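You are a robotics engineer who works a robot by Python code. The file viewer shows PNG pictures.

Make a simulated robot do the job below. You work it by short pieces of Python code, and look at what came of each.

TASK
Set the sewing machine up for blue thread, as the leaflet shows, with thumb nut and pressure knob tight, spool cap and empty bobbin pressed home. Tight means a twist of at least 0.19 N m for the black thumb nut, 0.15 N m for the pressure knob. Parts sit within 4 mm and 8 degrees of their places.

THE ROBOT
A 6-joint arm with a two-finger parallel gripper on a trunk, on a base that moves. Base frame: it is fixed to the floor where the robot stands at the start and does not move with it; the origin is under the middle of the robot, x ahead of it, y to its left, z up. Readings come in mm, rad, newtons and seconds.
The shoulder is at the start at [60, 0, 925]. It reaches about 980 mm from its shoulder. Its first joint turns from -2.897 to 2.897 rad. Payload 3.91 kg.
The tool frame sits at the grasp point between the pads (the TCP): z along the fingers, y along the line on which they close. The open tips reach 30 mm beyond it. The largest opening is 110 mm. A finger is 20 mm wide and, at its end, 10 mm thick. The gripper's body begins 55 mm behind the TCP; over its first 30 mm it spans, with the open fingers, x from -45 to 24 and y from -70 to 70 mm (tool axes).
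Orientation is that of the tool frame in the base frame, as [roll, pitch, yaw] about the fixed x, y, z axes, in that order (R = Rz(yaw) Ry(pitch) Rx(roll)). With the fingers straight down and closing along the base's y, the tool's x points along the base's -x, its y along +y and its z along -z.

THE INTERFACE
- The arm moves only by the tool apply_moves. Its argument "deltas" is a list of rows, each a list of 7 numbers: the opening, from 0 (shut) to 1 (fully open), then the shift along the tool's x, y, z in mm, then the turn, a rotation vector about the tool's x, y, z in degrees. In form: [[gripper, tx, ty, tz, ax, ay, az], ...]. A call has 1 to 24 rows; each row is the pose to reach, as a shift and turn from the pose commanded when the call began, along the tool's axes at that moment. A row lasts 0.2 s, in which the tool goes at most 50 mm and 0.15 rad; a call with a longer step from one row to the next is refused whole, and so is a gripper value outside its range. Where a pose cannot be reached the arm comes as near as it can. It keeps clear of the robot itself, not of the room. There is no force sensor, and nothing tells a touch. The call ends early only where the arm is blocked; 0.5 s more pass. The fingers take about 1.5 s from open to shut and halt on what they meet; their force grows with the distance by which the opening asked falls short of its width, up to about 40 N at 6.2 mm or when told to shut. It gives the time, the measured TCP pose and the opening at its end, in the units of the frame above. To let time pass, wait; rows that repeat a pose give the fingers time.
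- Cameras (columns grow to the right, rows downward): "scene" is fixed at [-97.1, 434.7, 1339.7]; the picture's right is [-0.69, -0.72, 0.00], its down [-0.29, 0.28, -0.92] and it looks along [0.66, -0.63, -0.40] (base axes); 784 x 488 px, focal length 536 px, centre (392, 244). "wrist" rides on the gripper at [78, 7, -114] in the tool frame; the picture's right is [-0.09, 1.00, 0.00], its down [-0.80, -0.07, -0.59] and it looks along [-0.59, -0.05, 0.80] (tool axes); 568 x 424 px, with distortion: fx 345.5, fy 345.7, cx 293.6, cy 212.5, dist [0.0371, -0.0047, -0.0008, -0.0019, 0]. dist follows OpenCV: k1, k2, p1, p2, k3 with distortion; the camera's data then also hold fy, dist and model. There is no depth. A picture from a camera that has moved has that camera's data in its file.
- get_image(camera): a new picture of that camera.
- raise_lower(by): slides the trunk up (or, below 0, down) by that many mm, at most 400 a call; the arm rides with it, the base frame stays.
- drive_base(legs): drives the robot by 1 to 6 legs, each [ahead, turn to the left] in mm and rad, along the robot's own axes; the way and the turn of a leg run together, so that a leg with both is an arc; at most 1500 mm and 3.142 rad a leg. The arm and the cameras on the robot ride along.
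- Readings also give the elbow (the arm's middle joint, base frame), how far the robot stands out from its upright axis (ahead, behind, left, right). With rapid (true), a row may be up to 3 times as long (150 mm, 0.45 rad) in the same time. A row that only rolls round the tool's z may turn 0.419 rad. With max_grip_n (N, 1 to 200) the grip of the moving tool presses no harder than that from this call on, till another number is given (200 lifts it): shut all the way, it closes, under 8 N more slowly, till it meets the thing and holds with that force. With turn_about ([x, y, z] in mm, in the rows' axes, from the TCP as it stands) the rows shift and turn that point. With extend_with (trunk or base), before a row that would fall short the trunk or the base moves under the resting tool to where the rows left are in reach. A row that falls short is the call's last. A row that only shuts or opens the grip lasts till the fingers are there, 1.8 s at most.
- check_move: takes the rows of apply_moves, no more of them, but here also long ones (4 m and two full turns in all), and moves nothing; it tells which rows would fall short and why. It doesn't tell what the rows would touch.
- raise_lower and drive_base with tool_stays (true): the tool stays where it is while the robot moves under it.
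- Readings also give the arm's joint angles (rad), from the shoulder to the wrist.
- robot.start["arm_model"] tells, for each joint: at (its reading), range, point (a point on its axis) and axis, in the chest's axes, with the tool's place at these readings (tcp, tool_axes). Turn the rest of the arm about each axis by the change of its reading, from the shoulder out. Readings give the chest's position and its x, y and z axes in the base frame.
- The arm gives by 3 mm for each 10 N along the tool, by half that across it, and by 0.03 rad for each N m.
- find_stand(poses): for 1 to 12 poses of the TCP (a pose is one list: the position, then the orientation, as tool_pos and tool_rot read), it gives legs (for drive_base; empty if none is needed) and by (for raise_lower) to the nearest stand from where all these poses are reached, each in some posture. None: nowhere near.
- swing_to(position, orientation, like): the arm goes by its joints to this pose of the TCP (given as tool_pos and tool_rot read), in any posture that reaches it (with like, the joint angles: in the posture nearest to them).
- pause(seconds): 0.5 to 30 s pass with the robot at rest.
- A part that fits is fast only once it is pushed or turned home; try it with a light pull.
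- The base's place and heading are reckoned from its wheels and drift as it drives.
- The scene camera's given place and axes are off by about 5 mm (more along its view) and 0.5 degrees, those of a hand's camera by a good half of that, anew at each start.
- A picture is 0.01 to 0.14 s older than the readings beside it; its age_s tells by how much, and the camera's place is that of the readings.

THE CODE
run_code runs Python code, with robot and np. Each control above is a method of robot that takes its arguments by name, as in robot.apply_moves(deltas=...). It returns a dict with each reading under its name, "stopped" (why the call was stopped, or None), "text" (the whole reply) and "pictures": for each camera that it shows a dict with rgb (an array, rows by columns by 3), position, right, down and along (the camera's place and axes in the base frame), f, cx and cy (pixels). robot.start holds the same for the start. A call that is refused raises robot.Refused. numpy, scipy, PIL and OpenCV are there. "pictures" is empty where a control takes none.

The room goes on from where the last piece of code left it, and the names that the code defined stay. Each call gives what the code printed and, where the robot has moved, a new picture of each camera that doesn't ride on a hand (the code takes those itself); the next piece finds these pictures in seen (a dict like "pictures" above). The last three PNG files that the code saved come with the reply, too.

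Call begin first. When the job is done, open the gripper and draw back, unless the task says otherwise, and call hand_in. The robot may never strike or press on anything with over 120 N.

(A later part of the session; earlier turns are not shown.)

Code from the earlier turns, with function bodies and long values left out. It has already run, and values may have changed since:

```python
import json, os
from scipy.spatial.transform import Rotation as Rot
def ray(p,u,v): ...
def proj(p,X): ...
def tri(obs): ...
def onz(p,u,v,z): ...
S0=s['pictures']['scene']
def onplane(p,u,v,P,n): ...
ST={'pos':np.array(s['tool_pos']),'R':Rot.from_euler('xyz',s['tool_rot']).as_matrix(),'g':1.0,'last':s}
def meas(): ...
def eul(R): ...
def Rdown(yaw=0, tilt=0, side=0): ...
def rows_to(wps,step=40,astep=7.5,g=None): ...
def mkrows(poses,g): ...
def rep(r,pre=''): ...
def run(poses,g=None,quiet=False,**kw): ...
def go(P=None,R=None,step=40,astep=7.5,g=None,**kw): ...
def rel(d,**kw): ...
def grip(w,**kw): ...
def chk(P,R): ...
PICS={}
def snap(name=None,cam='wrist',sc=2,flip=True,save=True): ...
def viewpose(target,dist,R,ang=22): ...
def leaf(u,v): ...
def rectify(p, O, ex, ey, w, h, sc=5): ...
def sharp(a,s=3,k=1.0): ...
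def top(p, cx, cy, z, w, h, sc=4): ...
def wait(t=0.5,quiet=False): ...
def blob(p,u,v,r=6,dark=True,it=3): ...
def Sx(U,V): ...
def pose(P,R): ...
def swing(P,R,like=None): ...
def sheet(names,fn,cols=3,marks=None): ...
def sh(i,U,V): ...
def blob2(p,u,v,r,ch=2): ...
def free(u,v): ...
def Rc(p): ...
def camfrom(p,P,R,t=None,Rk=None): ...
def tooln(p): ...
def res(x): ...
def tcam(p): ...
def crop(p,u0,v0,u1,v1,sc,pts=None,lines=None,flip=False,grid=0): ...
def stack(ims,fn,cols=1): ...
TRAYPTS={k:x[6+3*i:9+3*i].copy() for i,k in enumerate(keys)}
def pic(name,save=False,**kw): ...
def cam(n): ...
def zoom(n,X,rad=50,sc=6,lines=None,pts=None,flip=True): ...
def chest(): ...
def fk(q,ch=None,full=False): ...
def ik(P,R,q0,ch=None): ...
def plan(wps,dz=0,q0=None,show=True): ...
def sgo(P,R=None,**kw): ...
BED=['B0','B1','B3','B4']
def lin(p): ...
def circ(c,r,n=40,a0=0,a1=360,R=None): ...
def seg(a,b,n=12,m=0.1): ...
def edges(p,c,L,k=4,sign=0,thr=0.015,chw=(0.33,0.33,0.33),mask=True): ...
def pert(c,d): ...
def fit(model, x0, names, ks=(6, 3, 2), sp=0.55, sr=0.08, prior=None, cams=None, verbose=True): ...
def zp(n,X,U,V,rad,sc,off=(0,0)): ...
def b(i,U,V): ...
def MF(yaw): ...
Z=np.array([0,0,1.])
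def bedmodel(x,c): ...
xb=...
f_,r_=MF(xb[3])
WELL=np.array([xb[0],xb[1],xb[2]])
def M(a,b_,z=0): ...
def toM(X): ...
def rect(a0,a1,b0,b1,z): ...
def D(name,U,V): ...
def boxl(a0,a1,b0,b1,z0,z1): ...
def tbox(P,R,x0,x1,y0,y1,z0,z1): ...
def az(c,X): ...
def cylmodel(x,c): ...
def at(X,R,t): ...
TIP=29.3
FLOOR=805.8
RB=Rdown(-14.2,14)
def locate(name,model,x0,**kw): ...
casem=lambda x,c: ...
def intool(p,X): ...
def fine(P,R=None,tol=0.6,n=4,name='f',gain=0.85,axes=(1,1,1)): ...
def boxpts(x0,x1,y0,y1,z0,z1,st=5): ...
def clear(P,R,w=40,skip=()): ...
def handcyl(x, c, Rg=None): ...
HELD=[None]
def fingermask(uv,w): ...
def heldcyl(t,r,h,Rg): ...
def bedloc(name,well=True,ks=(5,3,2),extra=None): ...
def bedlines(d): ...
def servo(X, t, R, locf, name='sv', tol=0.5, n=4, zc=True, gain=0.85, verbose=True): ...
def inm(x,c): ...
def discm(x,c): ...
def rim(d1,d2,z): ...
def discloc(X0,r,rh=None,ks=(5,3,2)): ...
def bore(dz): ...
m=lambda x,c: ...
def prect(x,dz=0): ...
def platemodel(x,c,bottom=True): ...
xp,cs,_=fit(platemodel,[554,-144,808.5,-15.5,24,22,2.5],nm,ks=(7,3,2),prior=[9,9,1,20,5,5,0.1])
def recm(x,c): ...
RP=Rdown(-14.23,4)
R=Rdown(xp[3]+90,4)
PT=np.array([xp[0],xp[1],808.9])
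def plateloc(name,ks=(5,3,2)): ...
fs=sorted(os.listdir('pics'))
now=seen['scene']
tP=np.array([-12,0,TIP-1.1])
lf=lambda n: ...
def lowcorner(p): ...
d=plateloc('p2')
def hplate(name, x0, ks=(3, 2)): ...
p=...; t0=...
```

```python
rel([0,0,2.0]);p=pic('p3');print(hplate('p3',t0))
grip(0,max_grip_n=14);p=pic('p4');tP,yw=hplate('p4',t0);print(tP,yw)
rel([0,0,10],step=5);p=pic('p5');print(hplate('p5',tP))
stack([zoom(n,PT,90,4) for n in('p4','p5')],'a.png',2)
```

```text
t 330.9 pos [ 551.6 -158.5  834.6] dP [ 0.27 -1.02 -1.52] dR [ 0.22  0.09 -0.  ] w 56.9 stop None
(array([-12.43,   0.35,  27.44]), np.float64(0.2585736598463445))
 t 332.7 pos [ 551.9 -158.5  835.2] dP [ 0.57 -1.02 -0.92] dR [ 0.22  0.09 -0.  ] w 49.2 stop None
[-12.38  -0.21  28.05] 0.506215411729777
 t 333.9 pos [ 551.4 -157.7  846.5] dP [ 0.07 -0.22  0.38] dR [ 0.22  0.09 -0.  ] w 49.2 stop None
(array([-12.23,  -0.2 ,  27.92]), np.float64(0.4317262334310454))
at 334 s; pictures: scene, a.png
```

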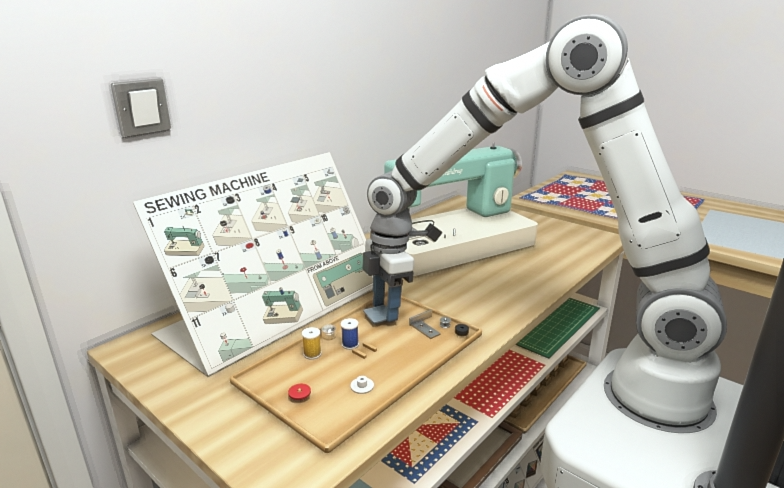

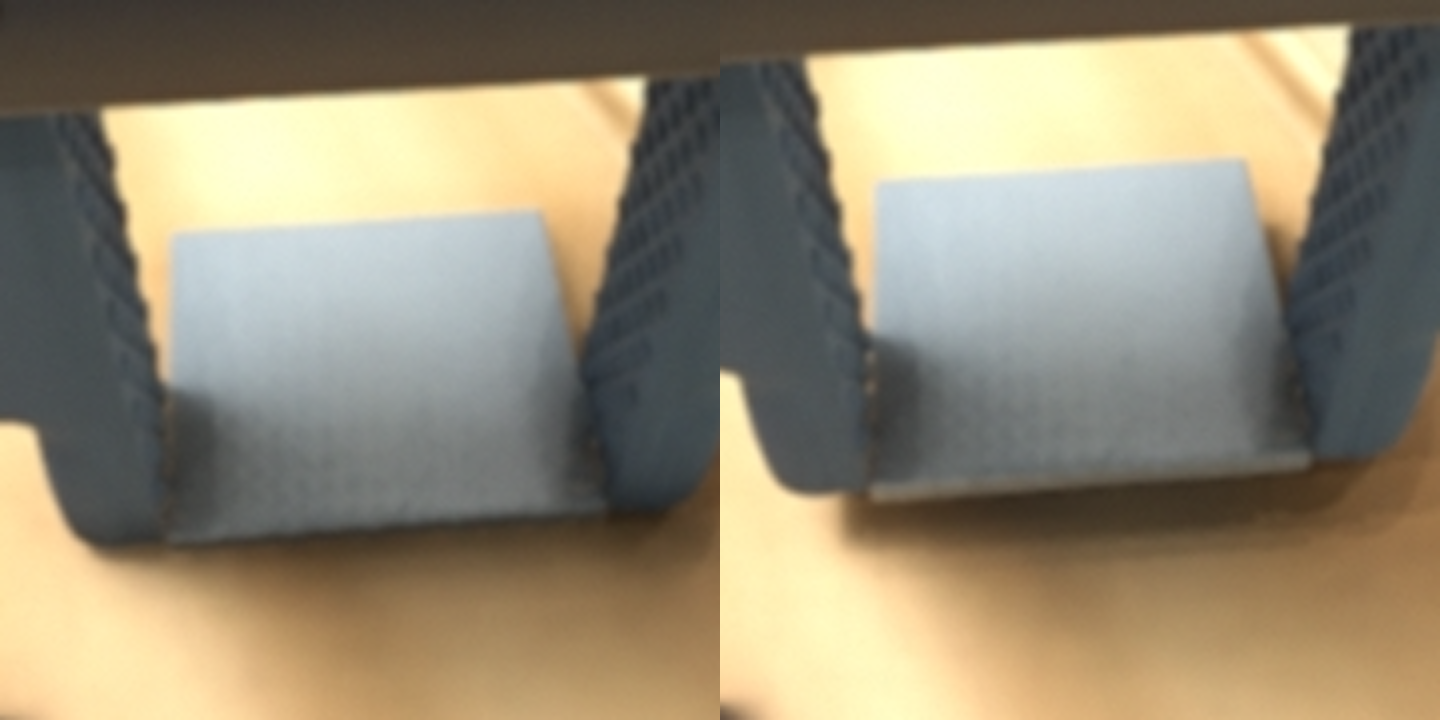

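```python
tP=np.array([-12.15,-0.15,27.6])
rel([0,0,90]);sgo([560,-280,940],Rdown(20,4),step=30);sgo(at(M(-70,0,50),RP,tP),RP,step=30)
HELD[0]=np.array([tP+Rdown(0,4).T@np.array([a*22.7,b_*24.7,z]) for a in(-1,1) for b_ in(-1,1) for z in(0,-3)])
sgo(at(M(-10,0,25),RP,tP),step=20);sgo(at(M(0,0,20),RP,tP),step=10)
def recedges(c): return [(seg(M(-23.6,-25.65),M(23.5,-25.65),30,0.02),{'k':2}),(seg(M(-23.6,25.8),M(23.5,25.8),30,0.02),{'k':2}),(seg(M(-23.6,-25.5),M(-23.6,25.5),20,0.02),{'k':2,'thr':0.005})]
lf=lambda n:bedloc(n,extra=recedges)
p,d,e_=servo(M(0,0.05,20),tP,RP,lf,tol=0.5)
def plines(p): P,R_=p['tool'];O=P+R_@tP;R2=R_@Rdown(0,4).T;return [np.array([O+R2@[a*22.6,b_*24.6,0] for a,b_ in((1,1),(1,-1),(-1,-1),(-1,1),(1,1))])]
print(np.degrees(Rot.from_matrix(p['tool'][1]@RP.T).as_rotvec()))
zoom('sv',WELL+[0,0,10],90,5,lines=bedlines(d)+plines(p)).save('a.png')
```

```text
t 335.5 pos [ 551.3 -157.6  934.9] dP [-0.03 -0.12 -1.22] dR [ 0.09  0.07 -0.06] w 49.2 stop None
 t 337.6 pos [ 561.  -279.5  940. ] dP [1.  0.5 0. ] dR [-0.   -0.26  0.02] w 49.2 stop None
 t 339.0 pos [ 598.8 -360.9  935.5] dP [-0.44 -0.93  0.25] dR [-0.28  0.18 -0.09] w 49.2 stop None
 t 340.3 pos [ 656.2 -375.2  910.5] dP [-1.2  -0.48  0.25] dR [ 0.13 -0.1  -0.  ] w 49.2 stop None
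 t 341.1 pos [ 666.7 -378.1  906.2] dP [-0.4  -0.92  0.95] dR [ 0.1  -0.21 -0.  ] w 49.2 stop None
fit [-0.48  0.06 -0.11] sd [0.17 0.08 0.35] n 46 med 0.15 rms 0.29
  err [-0.29  0.77  0.27]
fit [-0.52  0.07 -0.08] sd [0.17 0.09 0.35] n 46 med 0.15 rms 0.24
  err [-0.27  0.78  0.3 ]
fit [-0.9   1.09  0.27] sd [0.18 0.09 0.37] n 47 med 0.16 rms 0.33
  err [-0.39 -0.62 -0.43]
fit [-0.19  1.33  0.03] sd [0.19 0.09 0.38] n 42 med 0.25 rms 0.45
  err [ 0.84 -0.59 -0.15]
fit [-1.    0.28  0.35] sd [0.18 0.09 0.37] n 46 med 0.16 rms 0.25
  err [ 0.03  0.07 -0.07]
[ 0.09 -0.17 -0.03]
at 345 s; pictures: scene, a.png
```

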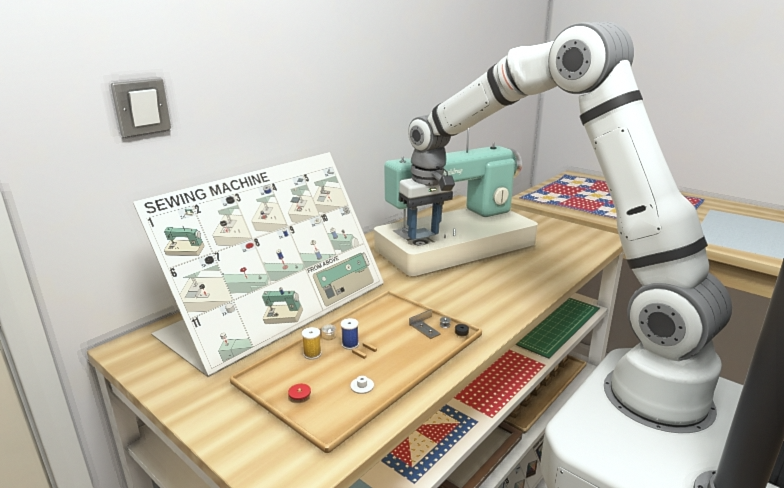

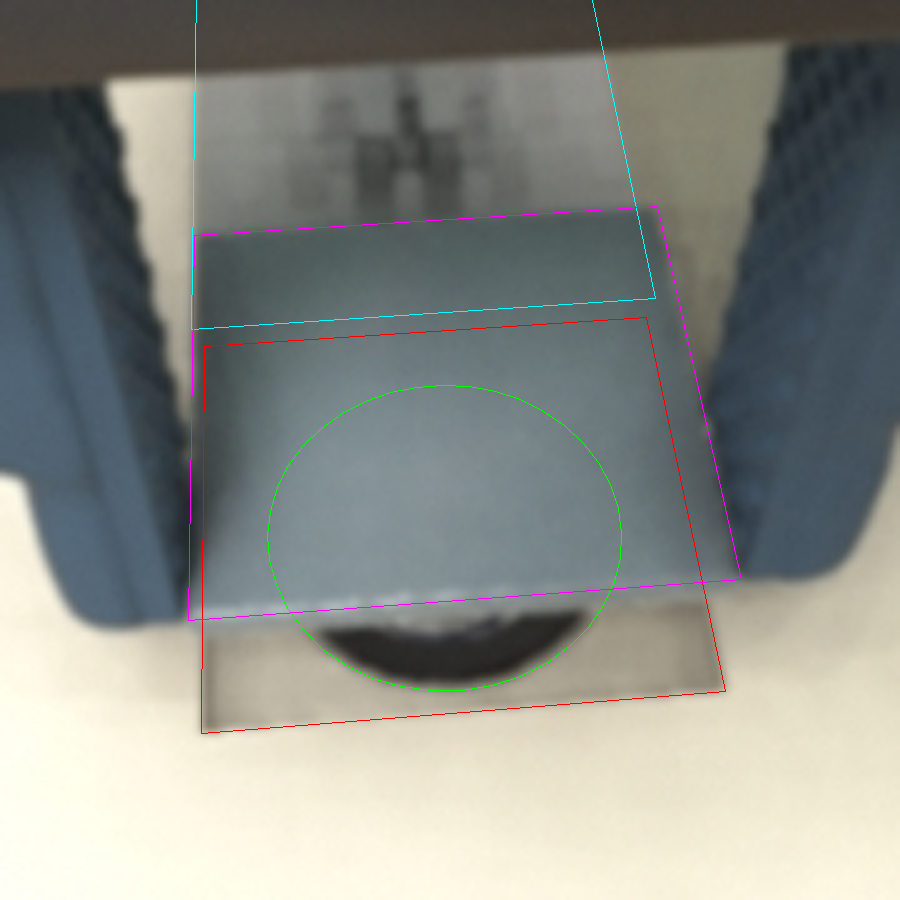

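```python
def lf2(name):
    def m(x,c):
        o=[(seg(M(xb[6],s_*xb[8]),M(xb[7],s_*xb[8]),40,0.02),{}) for s_ in(-1,1)]+recedges(c)
        return [(L+x,op) for L,op in o]
    x_,_,_=fit(m,[-0.5,0.3,0],[name],sp=0,ks=(4,2),prior=[0.8,1,0.4]);return x_
rel([0,0,-11],step=5);p=pic('w2');d=lf2('w2');e_=M(0,0.05,9)+d-(p['tool'][0]+p['tool'][1]@tP);print(e_)
zoom('w2',WELL+[0,0,5],90,5,lines=bedlines(d)[1:]+plines(p)).save('a.png')
```

```text
t 346.2 pos [ 666.7 -377.   894.1] dP [-0.3  -0.12 -0.15] dR [ 0.1  -0.21 -0.  ] w 49.2 stop None
fit [0.32 0.31 0.23] sd [0.23 0.08 0.42] n 33 med 0.11 rms 0.14
[-0.27  0.02  0.14]
at 347 s; pictures: scene, a.png
```

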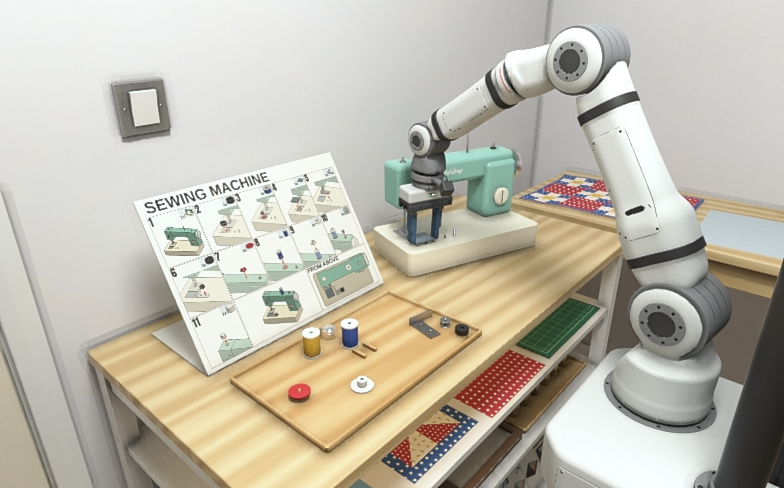

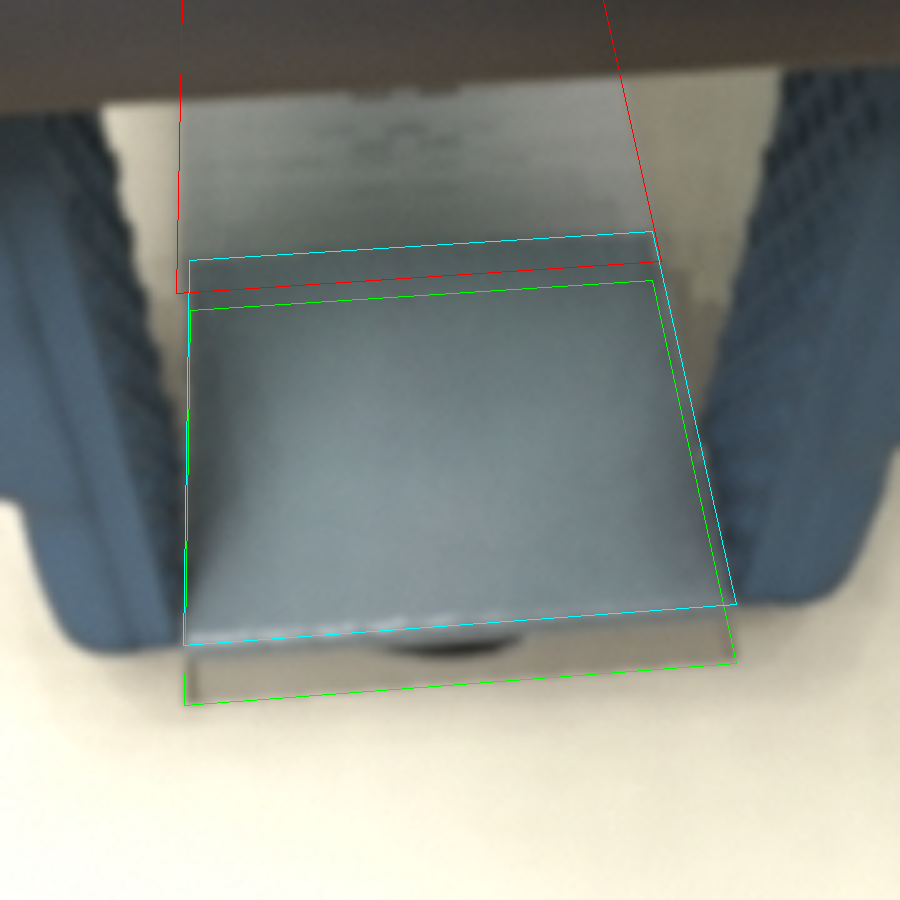

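```python
rel([0,0,-6],step=3);p=pic('w3');d=lf2('w3');e_=M(0,0.05,3)+d-(p['tool'][0]+p['tool'][1]@tP);print(e_,lowcorner(p)-WELL[2],ST['pos']-p['tool'][0])
stack([zoom('w3',WELL+[0,0,3],90,4,lines=bedlines(d)[1:]+plines(p)),zoom('w3',WELL+[0,0,3],90,4)],'a.png',2)
```

```text
t 347.2 pos [ 667.3 -378.3  889.4] dP [ 0.3  -1.42  1.15] dR [ 0.04 -0.2   0.11] w 49.2 stop None
fit [-0.46  0.58  0.21] sd [0.79 0.23 0.47] n 12 med 0.11 rms 0.27
[-0.33  0.86 -0.61] 0.5298815288949754 [ 0.09  0.63 -0.81]
at 348 s; pictures: scene, a.png
```

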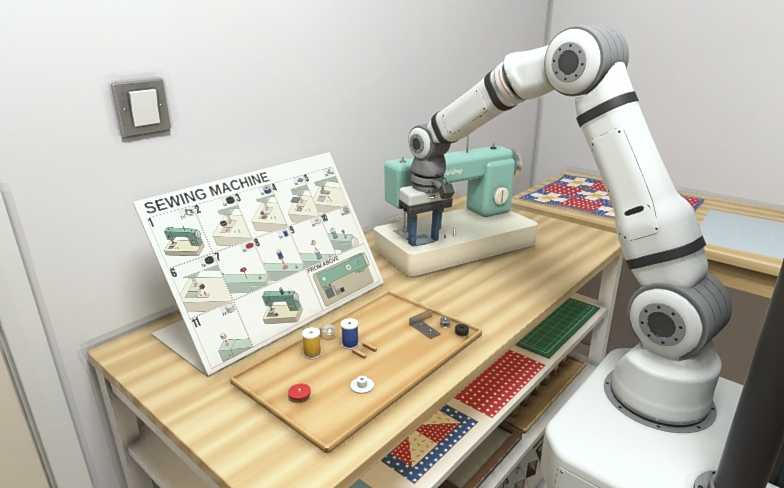

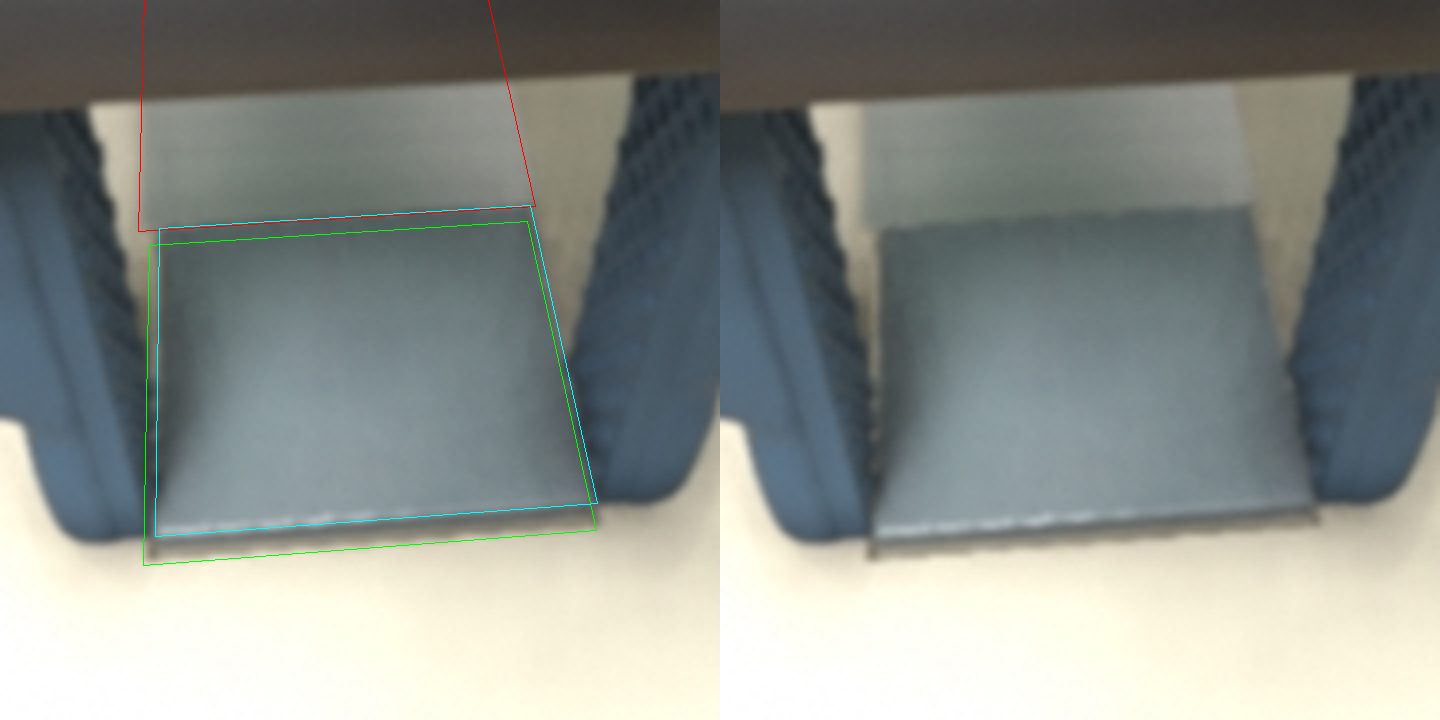

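```python
rel([0,0,-0.5]);grip(55);HELD[0]=None;p=pic('w4')
rel([0,0,12],step=6);sgo(ST['pos']-f_*25+Z*22,step=15);grip(90);p=pic('w5')
stack([zoom(n,WELL,85,4) for n in('w4','w5')],'a.png',2)
```

```text
t 348.2 pos [ 667.4 -378.   888.9] dP [ 0.4  -1.12  1.15] dR [ 0.   -0.13 -0.07] w 49.2 stop None
 t 348.8 pos [ 667.3 -378.2  888.9] dP [ 0.3  -1.32  1.15] dR [ 0.   -0.13 -0.07] w 55.0 stop None
 t 350.0 pos [ 666.4 -376.3  899.1] dP [-0.6   0.58 -0.65] dR [ 0.07 -0.32 -0.  ] w 55.2 stop None
 t 351.2 pos [ 641.8 -371.   921.9] dP [-0.97 -0.27  0.15] dR [-0.12 -0.1   0.04] w 55.2 stop None
 t 352.2 pos [ 642.  -371.   921.6] dP [-0.77 -0.27 -0.15] dR [-0.12 -0.1   0.04] w 90.1 stop None
at 353 s; pictures: scene, a.png
```

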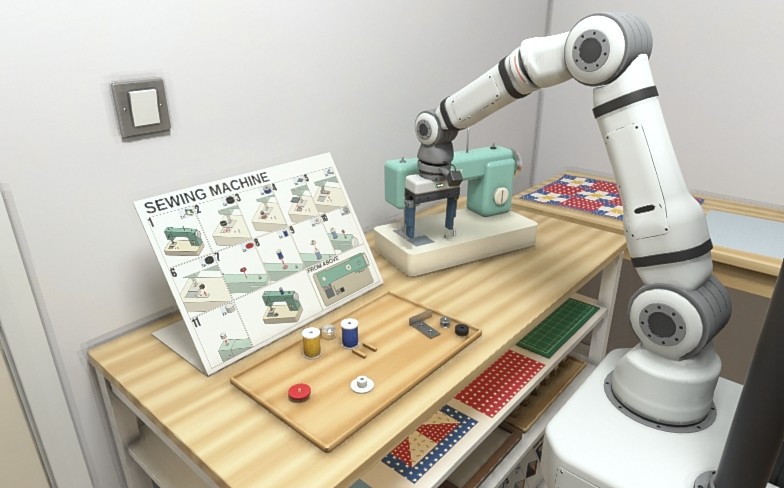

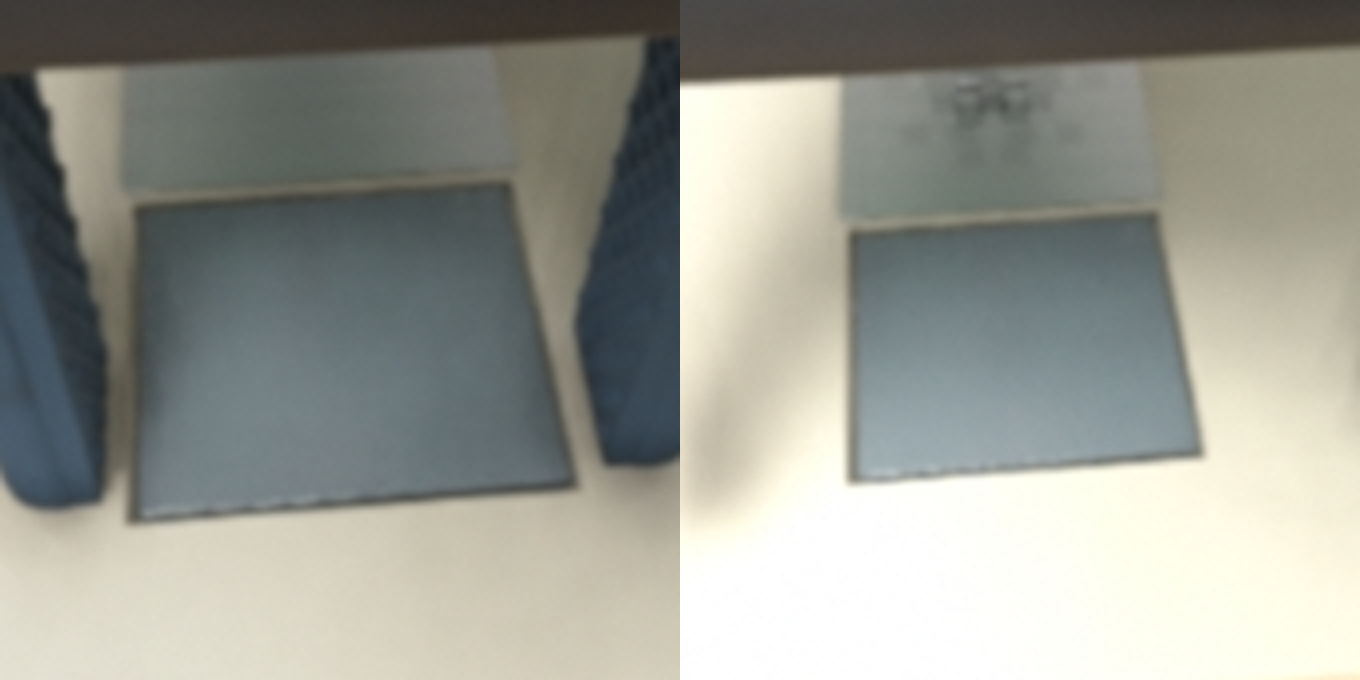

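```python
def sil(X0,z0,z1,r,c,n=8):
    v=c['position']-np.r_[X0[:2],z0];t=np.array([-v[1],v[0],0]);t/=np.linalg.norm(t)
    return [seg(np.r_[X0[:2],z0]+t*r*s_,np.r_[X0[:2],z1]+t*r*s_,n,0) for s_ in(-1,1)]
def pinm(x,c):
    out=[]
    for L in sil(x[0:2],WELL[2]+1,WELL[2]+6,x[2],c,4):out.append((L,{'k':2}))
    for L in sil(x[3:5],WELL[2]+1,WELL[2]+14,x[5],c,10):out.append((L,{'k':2}))
    return out
xpin,_,_=fit(pinm,[*M(-14.3,57)[:2],2.4,*M(-14.3,83)[:2],3],BED,sp=0,cams=[PICS[n]['cam2'] for n in BED],ks=(2,2,2))
PIN=np.r_[xpin[0:2],WELL[2]];STUD=np.r_[xpin[3:5],WELL[2]];print(toM(PIN),toM(STUD))
stack([zoom(PICS[n]['cam2'],(PIN+STUD)/2+[0,0,8],36,7,lines=[circ(PIN,xpin[2]),circ(STUD,xpin[5]),circ(PIN+[0,0,10],xpin[2]),circ(STUD+[0,0,18],xpin[5])]) for n in ['B1','B6','B7','B8','B9','B10']],'a.png',3)
sgo(ST['pos']-f_*50+Z*30);grip(110)
GC=np.array([475,-190,810.]);nm=[]
for i,(yw,tl,d_) in enumerate([(-10,5,225),(-50,12,225),(-94,10,225),(-135,15,235),(40,15,230)]):
    R=Rdown(yw,tl);P=viewpose(GC,d_,R,ang=17)
    if i==0:sgo([P[0],P[1],960],R)
    sgo(P,R,quiet=True);n='GD%d'%i;pic(n);nm.append(n);print(P,ST['last']['joint angles'])
stack([zoom(n,GC,75,4) for n in nm],'b.png',3)
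```

```text
fit [ 653.13 -432.83    2.5   646.52 -457.89    3.17] sd [0.1  0.07 0.05 0.09 0.06 0.04] n 179 med 0.13 rms 0.23
[-13.91  57.23   0.  ] [-14.15  83.14   0.  ]
 t 353.6 pos [ 593.9 -359.7  953. ] dP [-0.4  -1.26  1.25] dR [ 0.06 -0.14  0.11] w 90.1 stop None
 t 354.3 pos [ 594.2 -359.6  952.5] dP [-0.1  -1.16  0.75] dR [-0.06 -0.11  0.04] w 110.1 stop None
 t 356.0 pos [ 478.4 -191.7  961.1] dP [ 0.14 -0.87  1.1 ] dR [-0.24 -0.18  0.04] w 110.1 stop None
[ 478.26 -190.83  911.85] [-0.37, 0.082, 0.0, 2.164, -0.075, 0.826, 0.695]
[ 468.97 -183.2   911.5 ] [-0.478, 0.091, 0.0, 2.169, -0.278, 0.873, 1.63]
[ 475.14 -184.46  911.75] [-0.433, 0.164, 0.0, 2.073, -0.175, 1.014, 2.278]
[ 488.95 -176.12  919.36] [-0.396, 0.264, 0.0, 1.923, -0.079, 1.211, 2.89]
[ 462.02 -201.03  915.12] [-0.288, -0.045, 0.0, 2.321, 0.136, 0.618, -0.408]
at 369 s; pictures: scene, a.png, b.png
```

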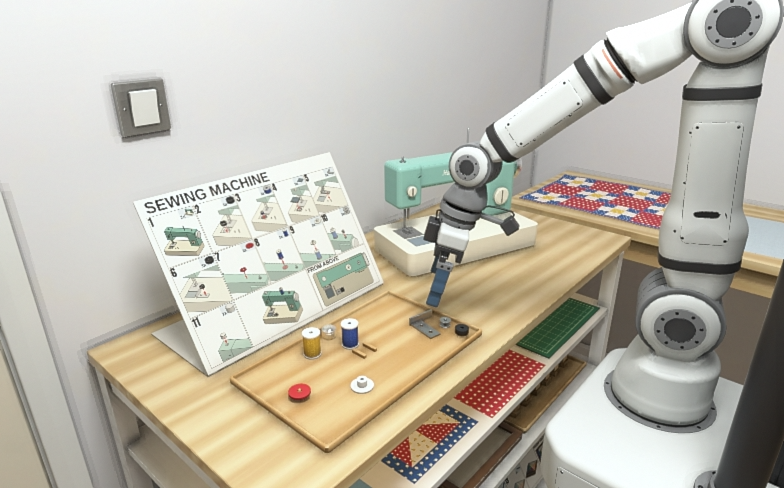

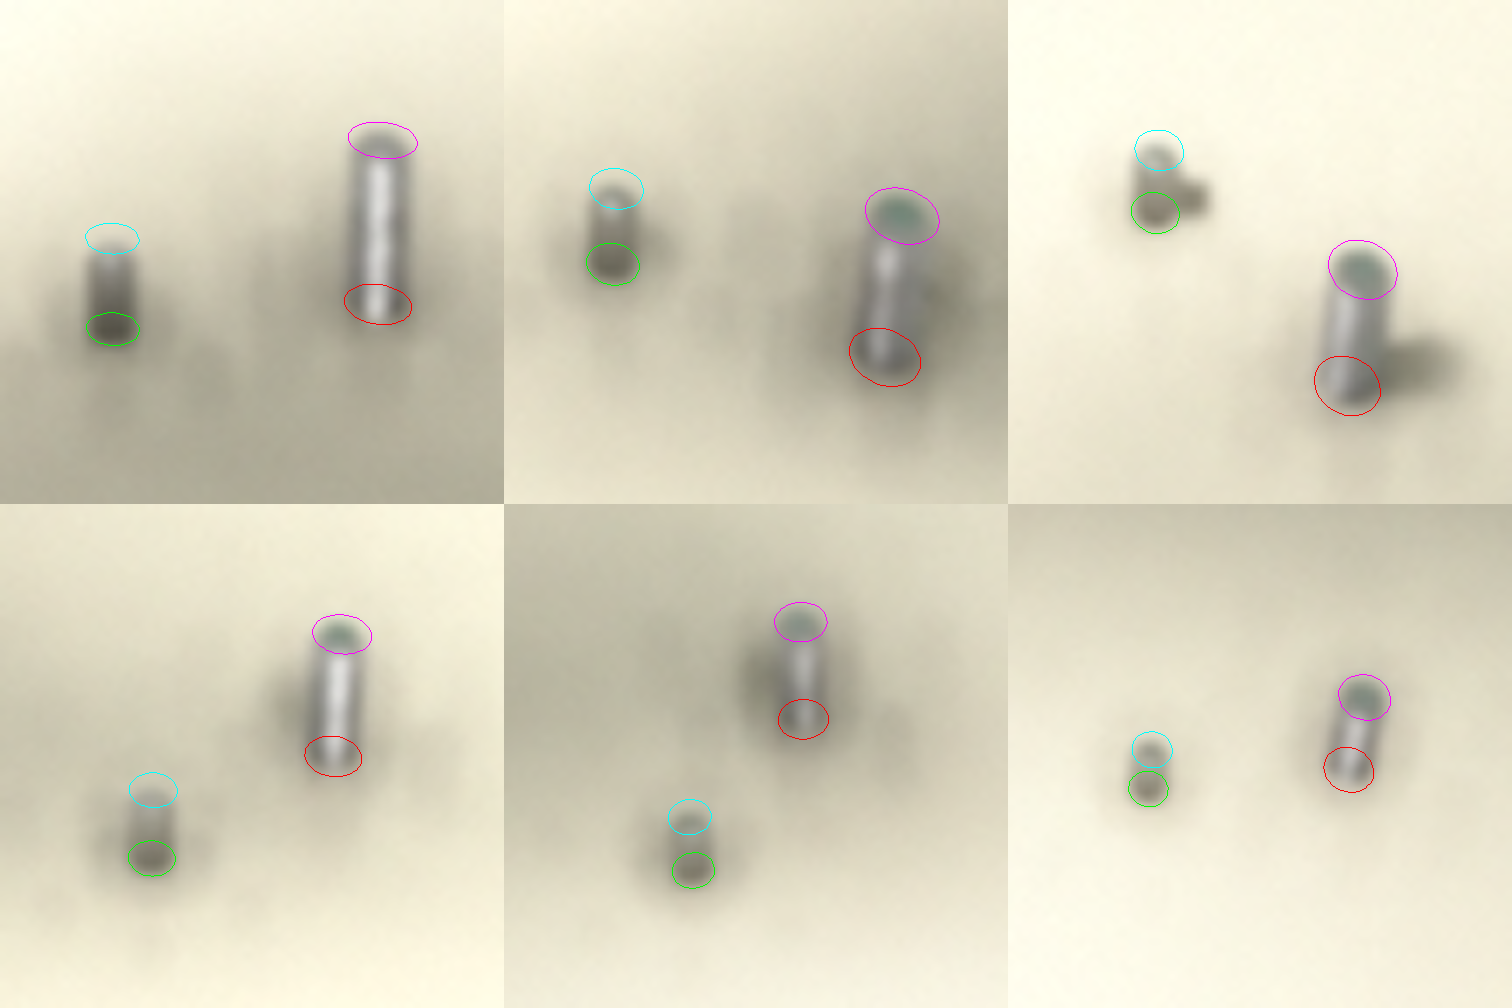

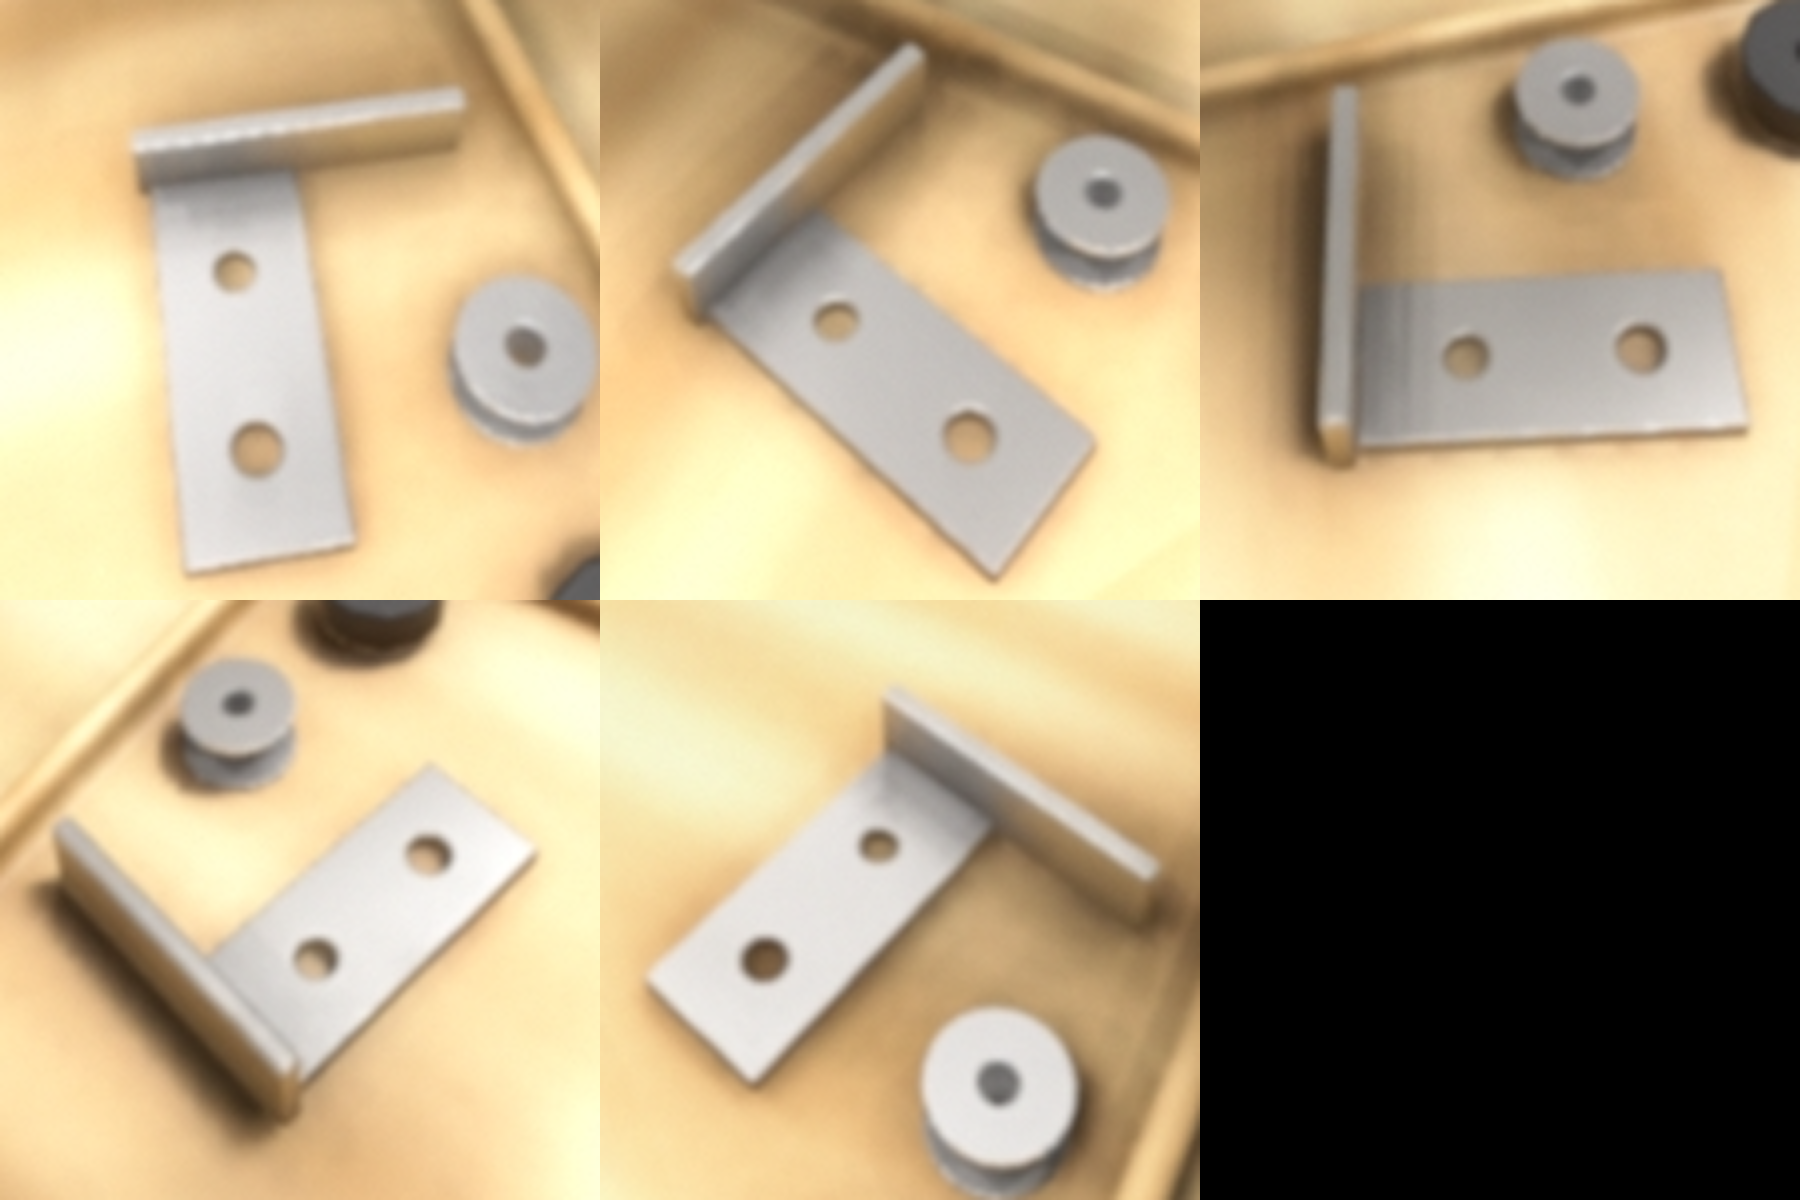

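```python
def g(i,U,V): return zp('GD%d'%i,GC,U,V,75,4,(600*(i%3),600*(i//3)))
pts={}
for k,o in [('h1',[g(0,235,272),g(1,836,321),g(2,1466,357),g(3,316,958),g(4,879,846)]),('h2',[g(0,258,449),g(1,970,437),g(2,1642,349),g(3,429,853),g(4,765,959)]),
('fence front top',[g(0,133,140),g(1,682,268),g(2,1336,418),g(3,290,1066),g(4,889,692)]),('fence back top',[g(0,463,95),g(1,918,46),g(2,1346,88),g(3,61,821),g(4,1154,872)]),
('endF',[g(0,187,572),g(1,994,575),g(2,1748,427),g(3,538,851),g(4,647,977)]),('endB',[g(0,356,542),g(1,1097,441),g(2,1720,268),g(3,431,763),g(4,752,1081)]),
('ebob',[g(0,526,346),g(1,1103,193),g(2,1578,90),g(3,239,703),g(4,998,1083)])]:
    pts[k],e_=tri(o);print(k,pts[k],e_)
u=pts['h2']-pts['h1'];gy=np.degrees(np.arctan2(u[0],-u[1]));print(gy,np.linalg.norm(u))
fg,rg=MF(gy)
for k in pts:print(k,(pts[k]-pts['h1'])@fg,(pts[k]-pts['h1'])@rg)
def guidem(x,c):
    cx,cy,z,yaw,L,r1,r2,hw,en=x;f,r=MF(yaw);O=np.array([cx,cy,z]);P=lambda a,b_:O+f*a+r*b_
    o={'chw':(0,0,1)}
    return [(circ(O,r1,24),o),(circ(P(0,L),r2,24),o),(seg(P(hw,-5),P(hw,en),14),o),(seg(P(-hw,-5),P(-hw,en),14),o),(seg(P(-hw,en),P(hw,en),8),o)]
xg,cs,_=fit(guidem,[*pts['h1'],gy,26,3.4,3.9,12,40],nm,ks=(3,2,2))
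stack([zoom(c,GC,75,4,lines=[L for L,o in guidem(xg,c)]) for c in cs],'b.png',3)
```

```text
h1 [ 480.9  -181.78  808.99] [0.5, 0.5, 0.6, 0.9, 0.7]
h2 [ 455.   -178.93  809.16] [0.6, 0.6, 0.7, 0.8, 1.0]
fence front top [ 500.21 -170.52  820.99] [1.3, 0.6, 1.4, 1.4, 0.6]
fence back top [ 494.46 -223.23  821.34] [0.9, 1.0, 0.6, 1.3, 0.6]
endF [ 442.79 -165.85  808.65] [0.2, 0.6, 0.8, 1.2, 1.1]
endB [ 440.08 -189.08  809.07] [0.7, 0.6, 0.9, 0.8, 0.8]
ebob [ 456.4  -219.46  816.85] [0.6, 0.4, 0.6, 1.0, 0.9]
-96.27490079410144 26.063938788710956
h1 0.0 0.0
h2 2.093371448954517e-15 26.063370559858726
fence front top -13.306544046996718 -17.964025123216924
fence back top 39.718526353631766 -18.002653798765255
endF -11.671312590253702 39.622095700572196
endB 11.716032953562493 39.784114404272735
ebob 40.12980921417528 20.237776449441046
fit [ 480.8  -181.82  809.02  -96.21   26.02    3.42    3.87   11.54   39.55] sd [0.33 0.35 0.76 0.11 0.1  0.03 0.03 0.05 0.14] n 420 med 0.16 rms 0.24
at 369 s; pictures: b.png
```

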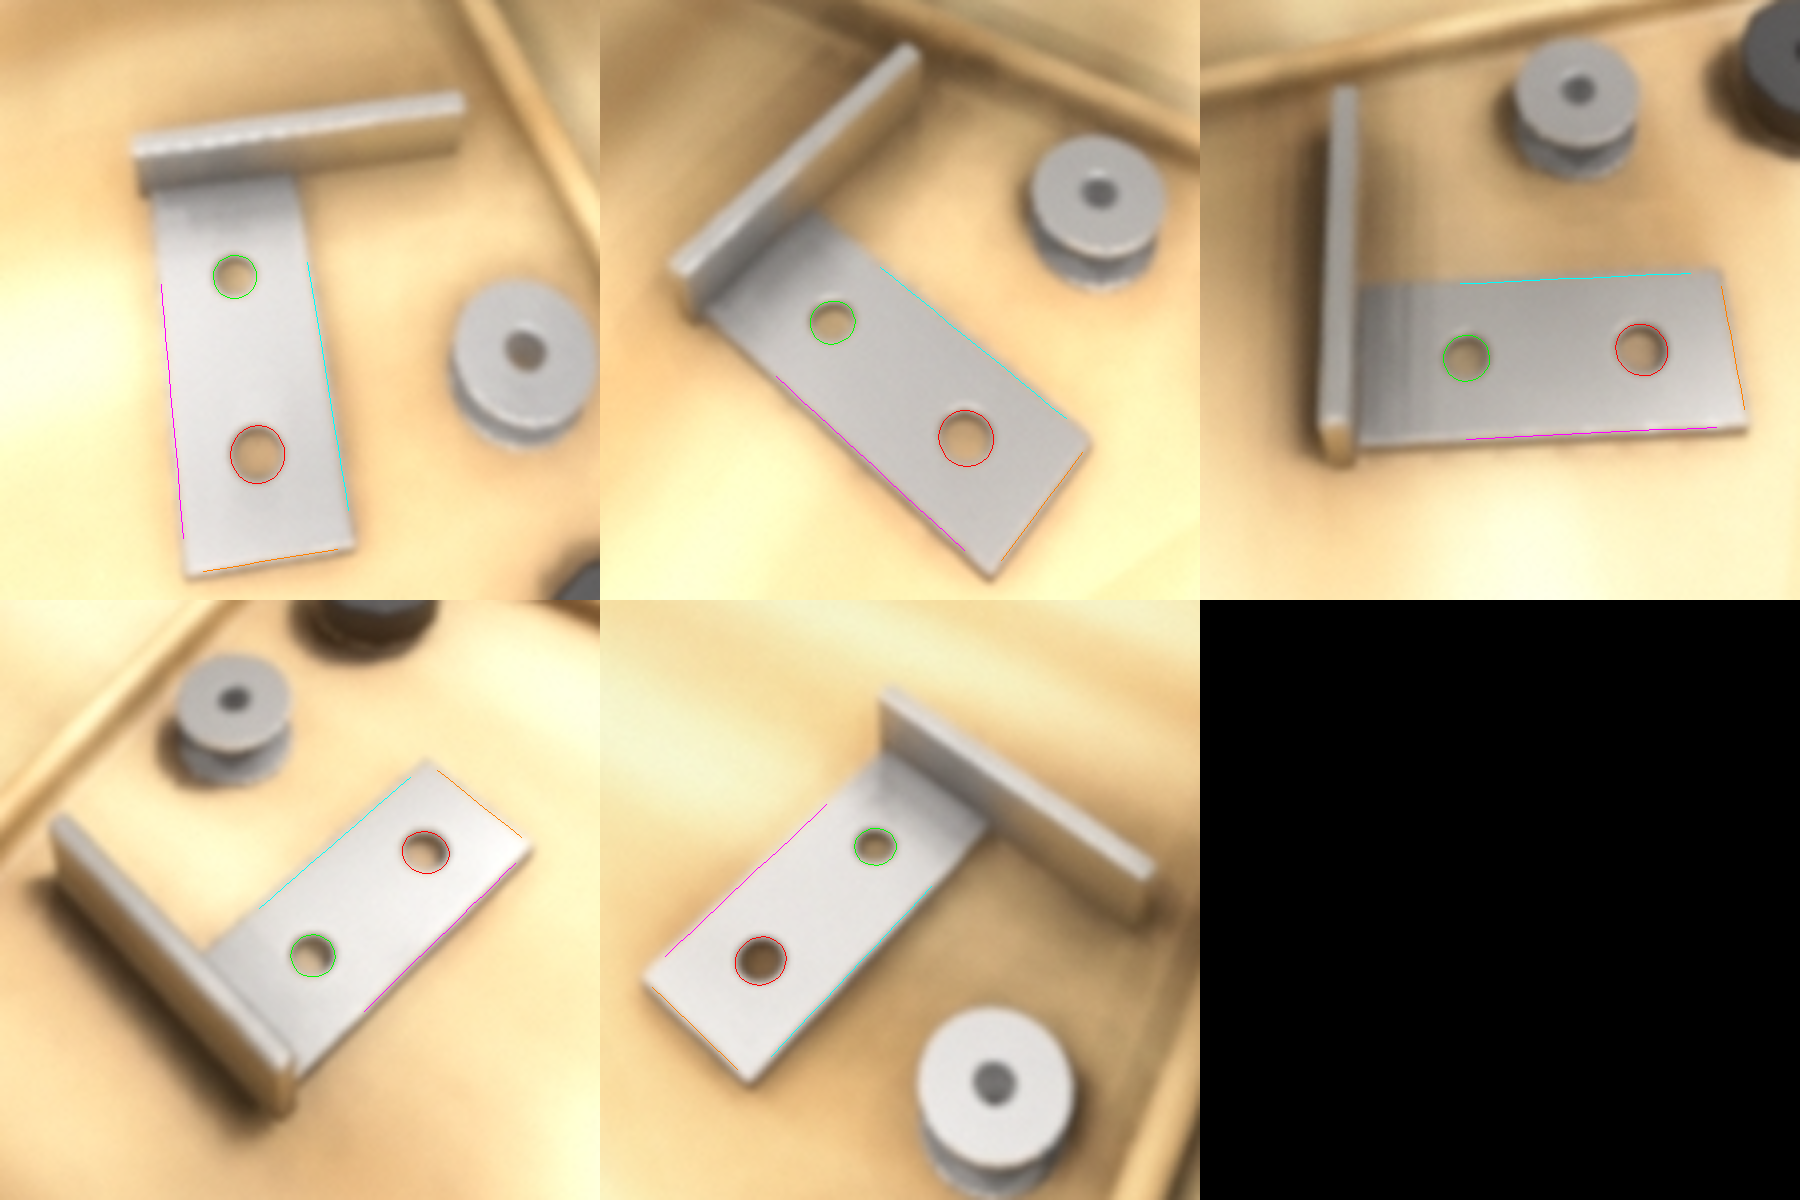

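```python
fg,rg=MF(xg[3]);H1=xg[:3].copy()
R=Rdown(xg[3],14)
tip=H1+fg*14-rg*18+Z*4.0
Pg=at(tip,R,[0,0,TIP]);tG=R.T@(H1-Pg);print(tG)
for dz in(3,15,30,45):print(dz,clear(at(PIN+[0,0,dz],RB,tG),RB,10))
sgo([480,-170,925],Rdown(-30,10));sgo(Pg+[0,0,60],R);grip(14)
sgo(Pg+[0,0,18],step=20)
def gmodel(O,yaw): return guidem([*O,yaw,*xg[4:]],None)
def guideloc(name,ks=(4,2,2),full=False):
    m=lambda x,c:gmodel(H1+x[:3],xg[3]+x[3])
    x_,_,_=fit(m,[0,0,0,0],[name],sp=0,ks=ks,prior=[3,3,0.5,2]);return x_ if full else x_[:3]
p,d,e_=servo(H1+[0,0,16],tG,R,guideloc,tol=0.7)
zoom('sv',H1,90,4,lines=[L for L,o in gmodel(H1+d,xg[3])]).save('a.png')
```

```text
[ 14.55 -18.    29.79]
3 (11.4, 'side', 'dial')
15 (11.4, 'side', 'dial')
30 (9.2, 'side', 'lever')
45 (8.9, 'side', 'lever')
 t 371.8 pos [ 479.9 -170.5  925.4] dP [-0.1 -0.5  0.4] dR [ 0.12  0.03 -0.1 ] w 110.1 stop None
 t 374.0 pos [ 499.  -191.4  902.4] dP [ 1.06 -0.76  0.95] dR [-0.2   0.11  0.07] w 110.1 stop None
 t 379.6 pos [ 498.8 -191.2  902.8] dP [ 0.86 -0.56  1.35] dR [-0.03  0.04  0.08] w 34.5 stop None
 t 380.8 pos [ 497.9 -190.4  859.2] dP [-0.04  0.24 -0.25] dR [-0.2   0.11  0.01] w 16.9 stop None
fit [ 0.57 -0.02 -0.4  -0.42] sd [0.15 0.26 0.38 0.24] n 82 med 0.33 rms 0.48
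  err [ 0.28 -0.08 -2.1 ]
fit [-0.13 -0.53 -0.14 -0.52] sd [0.14 0.23 0.34 0.23] n 84 med 0.38 rms 0.51
  err [ 0.03 -0.42 -1.33]
at 382 s; pictures: scene, a.png
```

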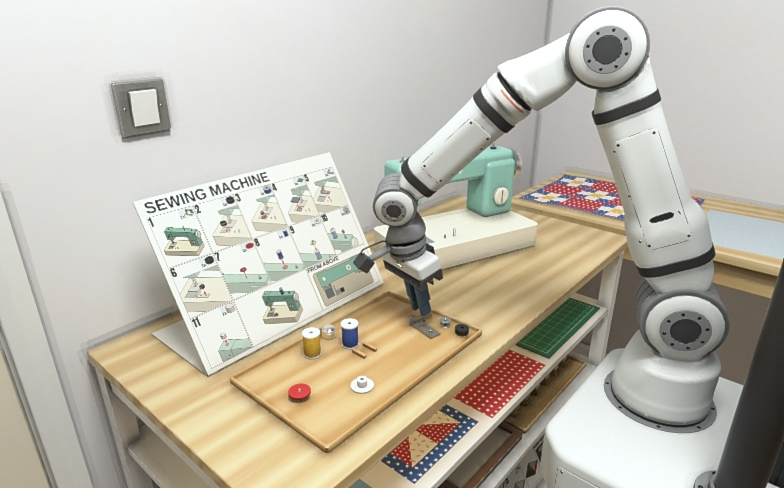

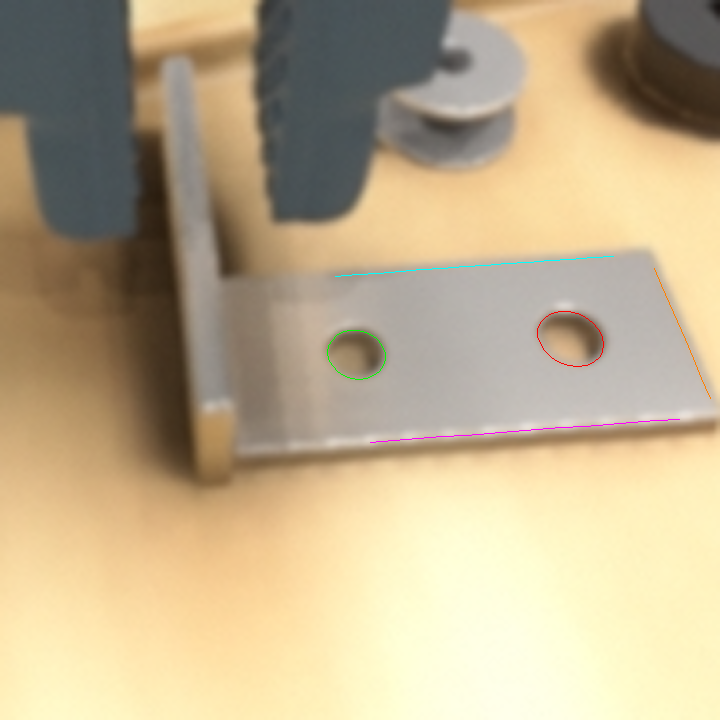

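```python
rel([0,0,-16+e_[2]+0.5],step=6);p=pic('p2');d=guideloc('p2');print(intool(p,H1+d),tG,lowcorner(p)-FLOOR)
grip(0,max_grip_n=30);p=pic('p3');dd=guideloc('p3',full=True);print(intool(p,H1+dd[:3]),dd)
tG=intool(p,H1+dd[:3])
def hguide(name,t0,free=False):
    Rl=Rdown(0,14);cw=camfrom(PICS[name],np.zeros(3),Rl);O=Rl@t0
    def m(x,c):
        Rr=Rot.from_rotvec(np.radians([x[4],x[5],0])).as_matrix()
        return [((L-O-x[:3])@Rr.T+O+x[:3],o) for L,o in gmodel(O+x[:3],x[3])]
    x_,_,_=fit(m,np.zeros(6),[name],sp=0,cams=[cw],ks=(4,2,2),prior=[2,2,0.7,2]+([3,3] if free else [.01,.01]),verbose=False)
    return Rl.T@(O+x_[:3]),x_[3:]
print(hguide('p3',tG),hguide('p3',tG,True))
rel([0,0,12],step=5);p=pic('p4');print(hguide('p4',tG),hguide('p4',tG,True))
stack([crop(PICS[n],170,70,370,230,4).rotate(180) for n in('p3','p4')],'a.png',2)
```

```text
t 383.4 pos [ 496.8 -190.8  841.4] dP [-1.38 -0.1   0.57] dR [-0.2   0.11  0.01] w 13.8 stop None
fit [-0.46 -0.45 -0.75 -0.52] sd [0.22 0.36 0.48 0.28] n 71 med 0.43 rms 0.57
[ 14.48 -18.11  29.93] [ 14.55 -18.    29.79] 4.127045092651429
 t 384.8 pos [ 497.3 -191.6  841.4] dP [-0.88 -0.9   0.57] dR [-0.2   0.11  0.01] w 3.2 stop None
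fit [-0.6  -0.84 -0.74 -0.76] sd [0.16 0.3  0.39 0.23] n 82 med 0.35 rms 0.52
[ 14.78 -18.4   29.86] [-0.6  -0.84 -0.74 -0.76]
(array([ 14.61, -18.49,  30.26]), array([-0.88,  0.  , -0.  ])) (array([ 14.64, -18.52,  30.22]), array([-0.6 ,  0.32, -0.54]))
 t 386.3 pos [ 497.4 -191.5  852.2] dP [-0.78 -0.8  -0.63] dR [-0.2   0.11  0.01] w 2.9 stop None
(array([ 14.51, -18.59,  30.47]), array([-0.74,  0.  , -0.  ])) (array([ 15.01, -18.52,  29.29]), array([ 0.74,  1.89, -1.68]))
at 387 s; pictures: scene, a.png
```

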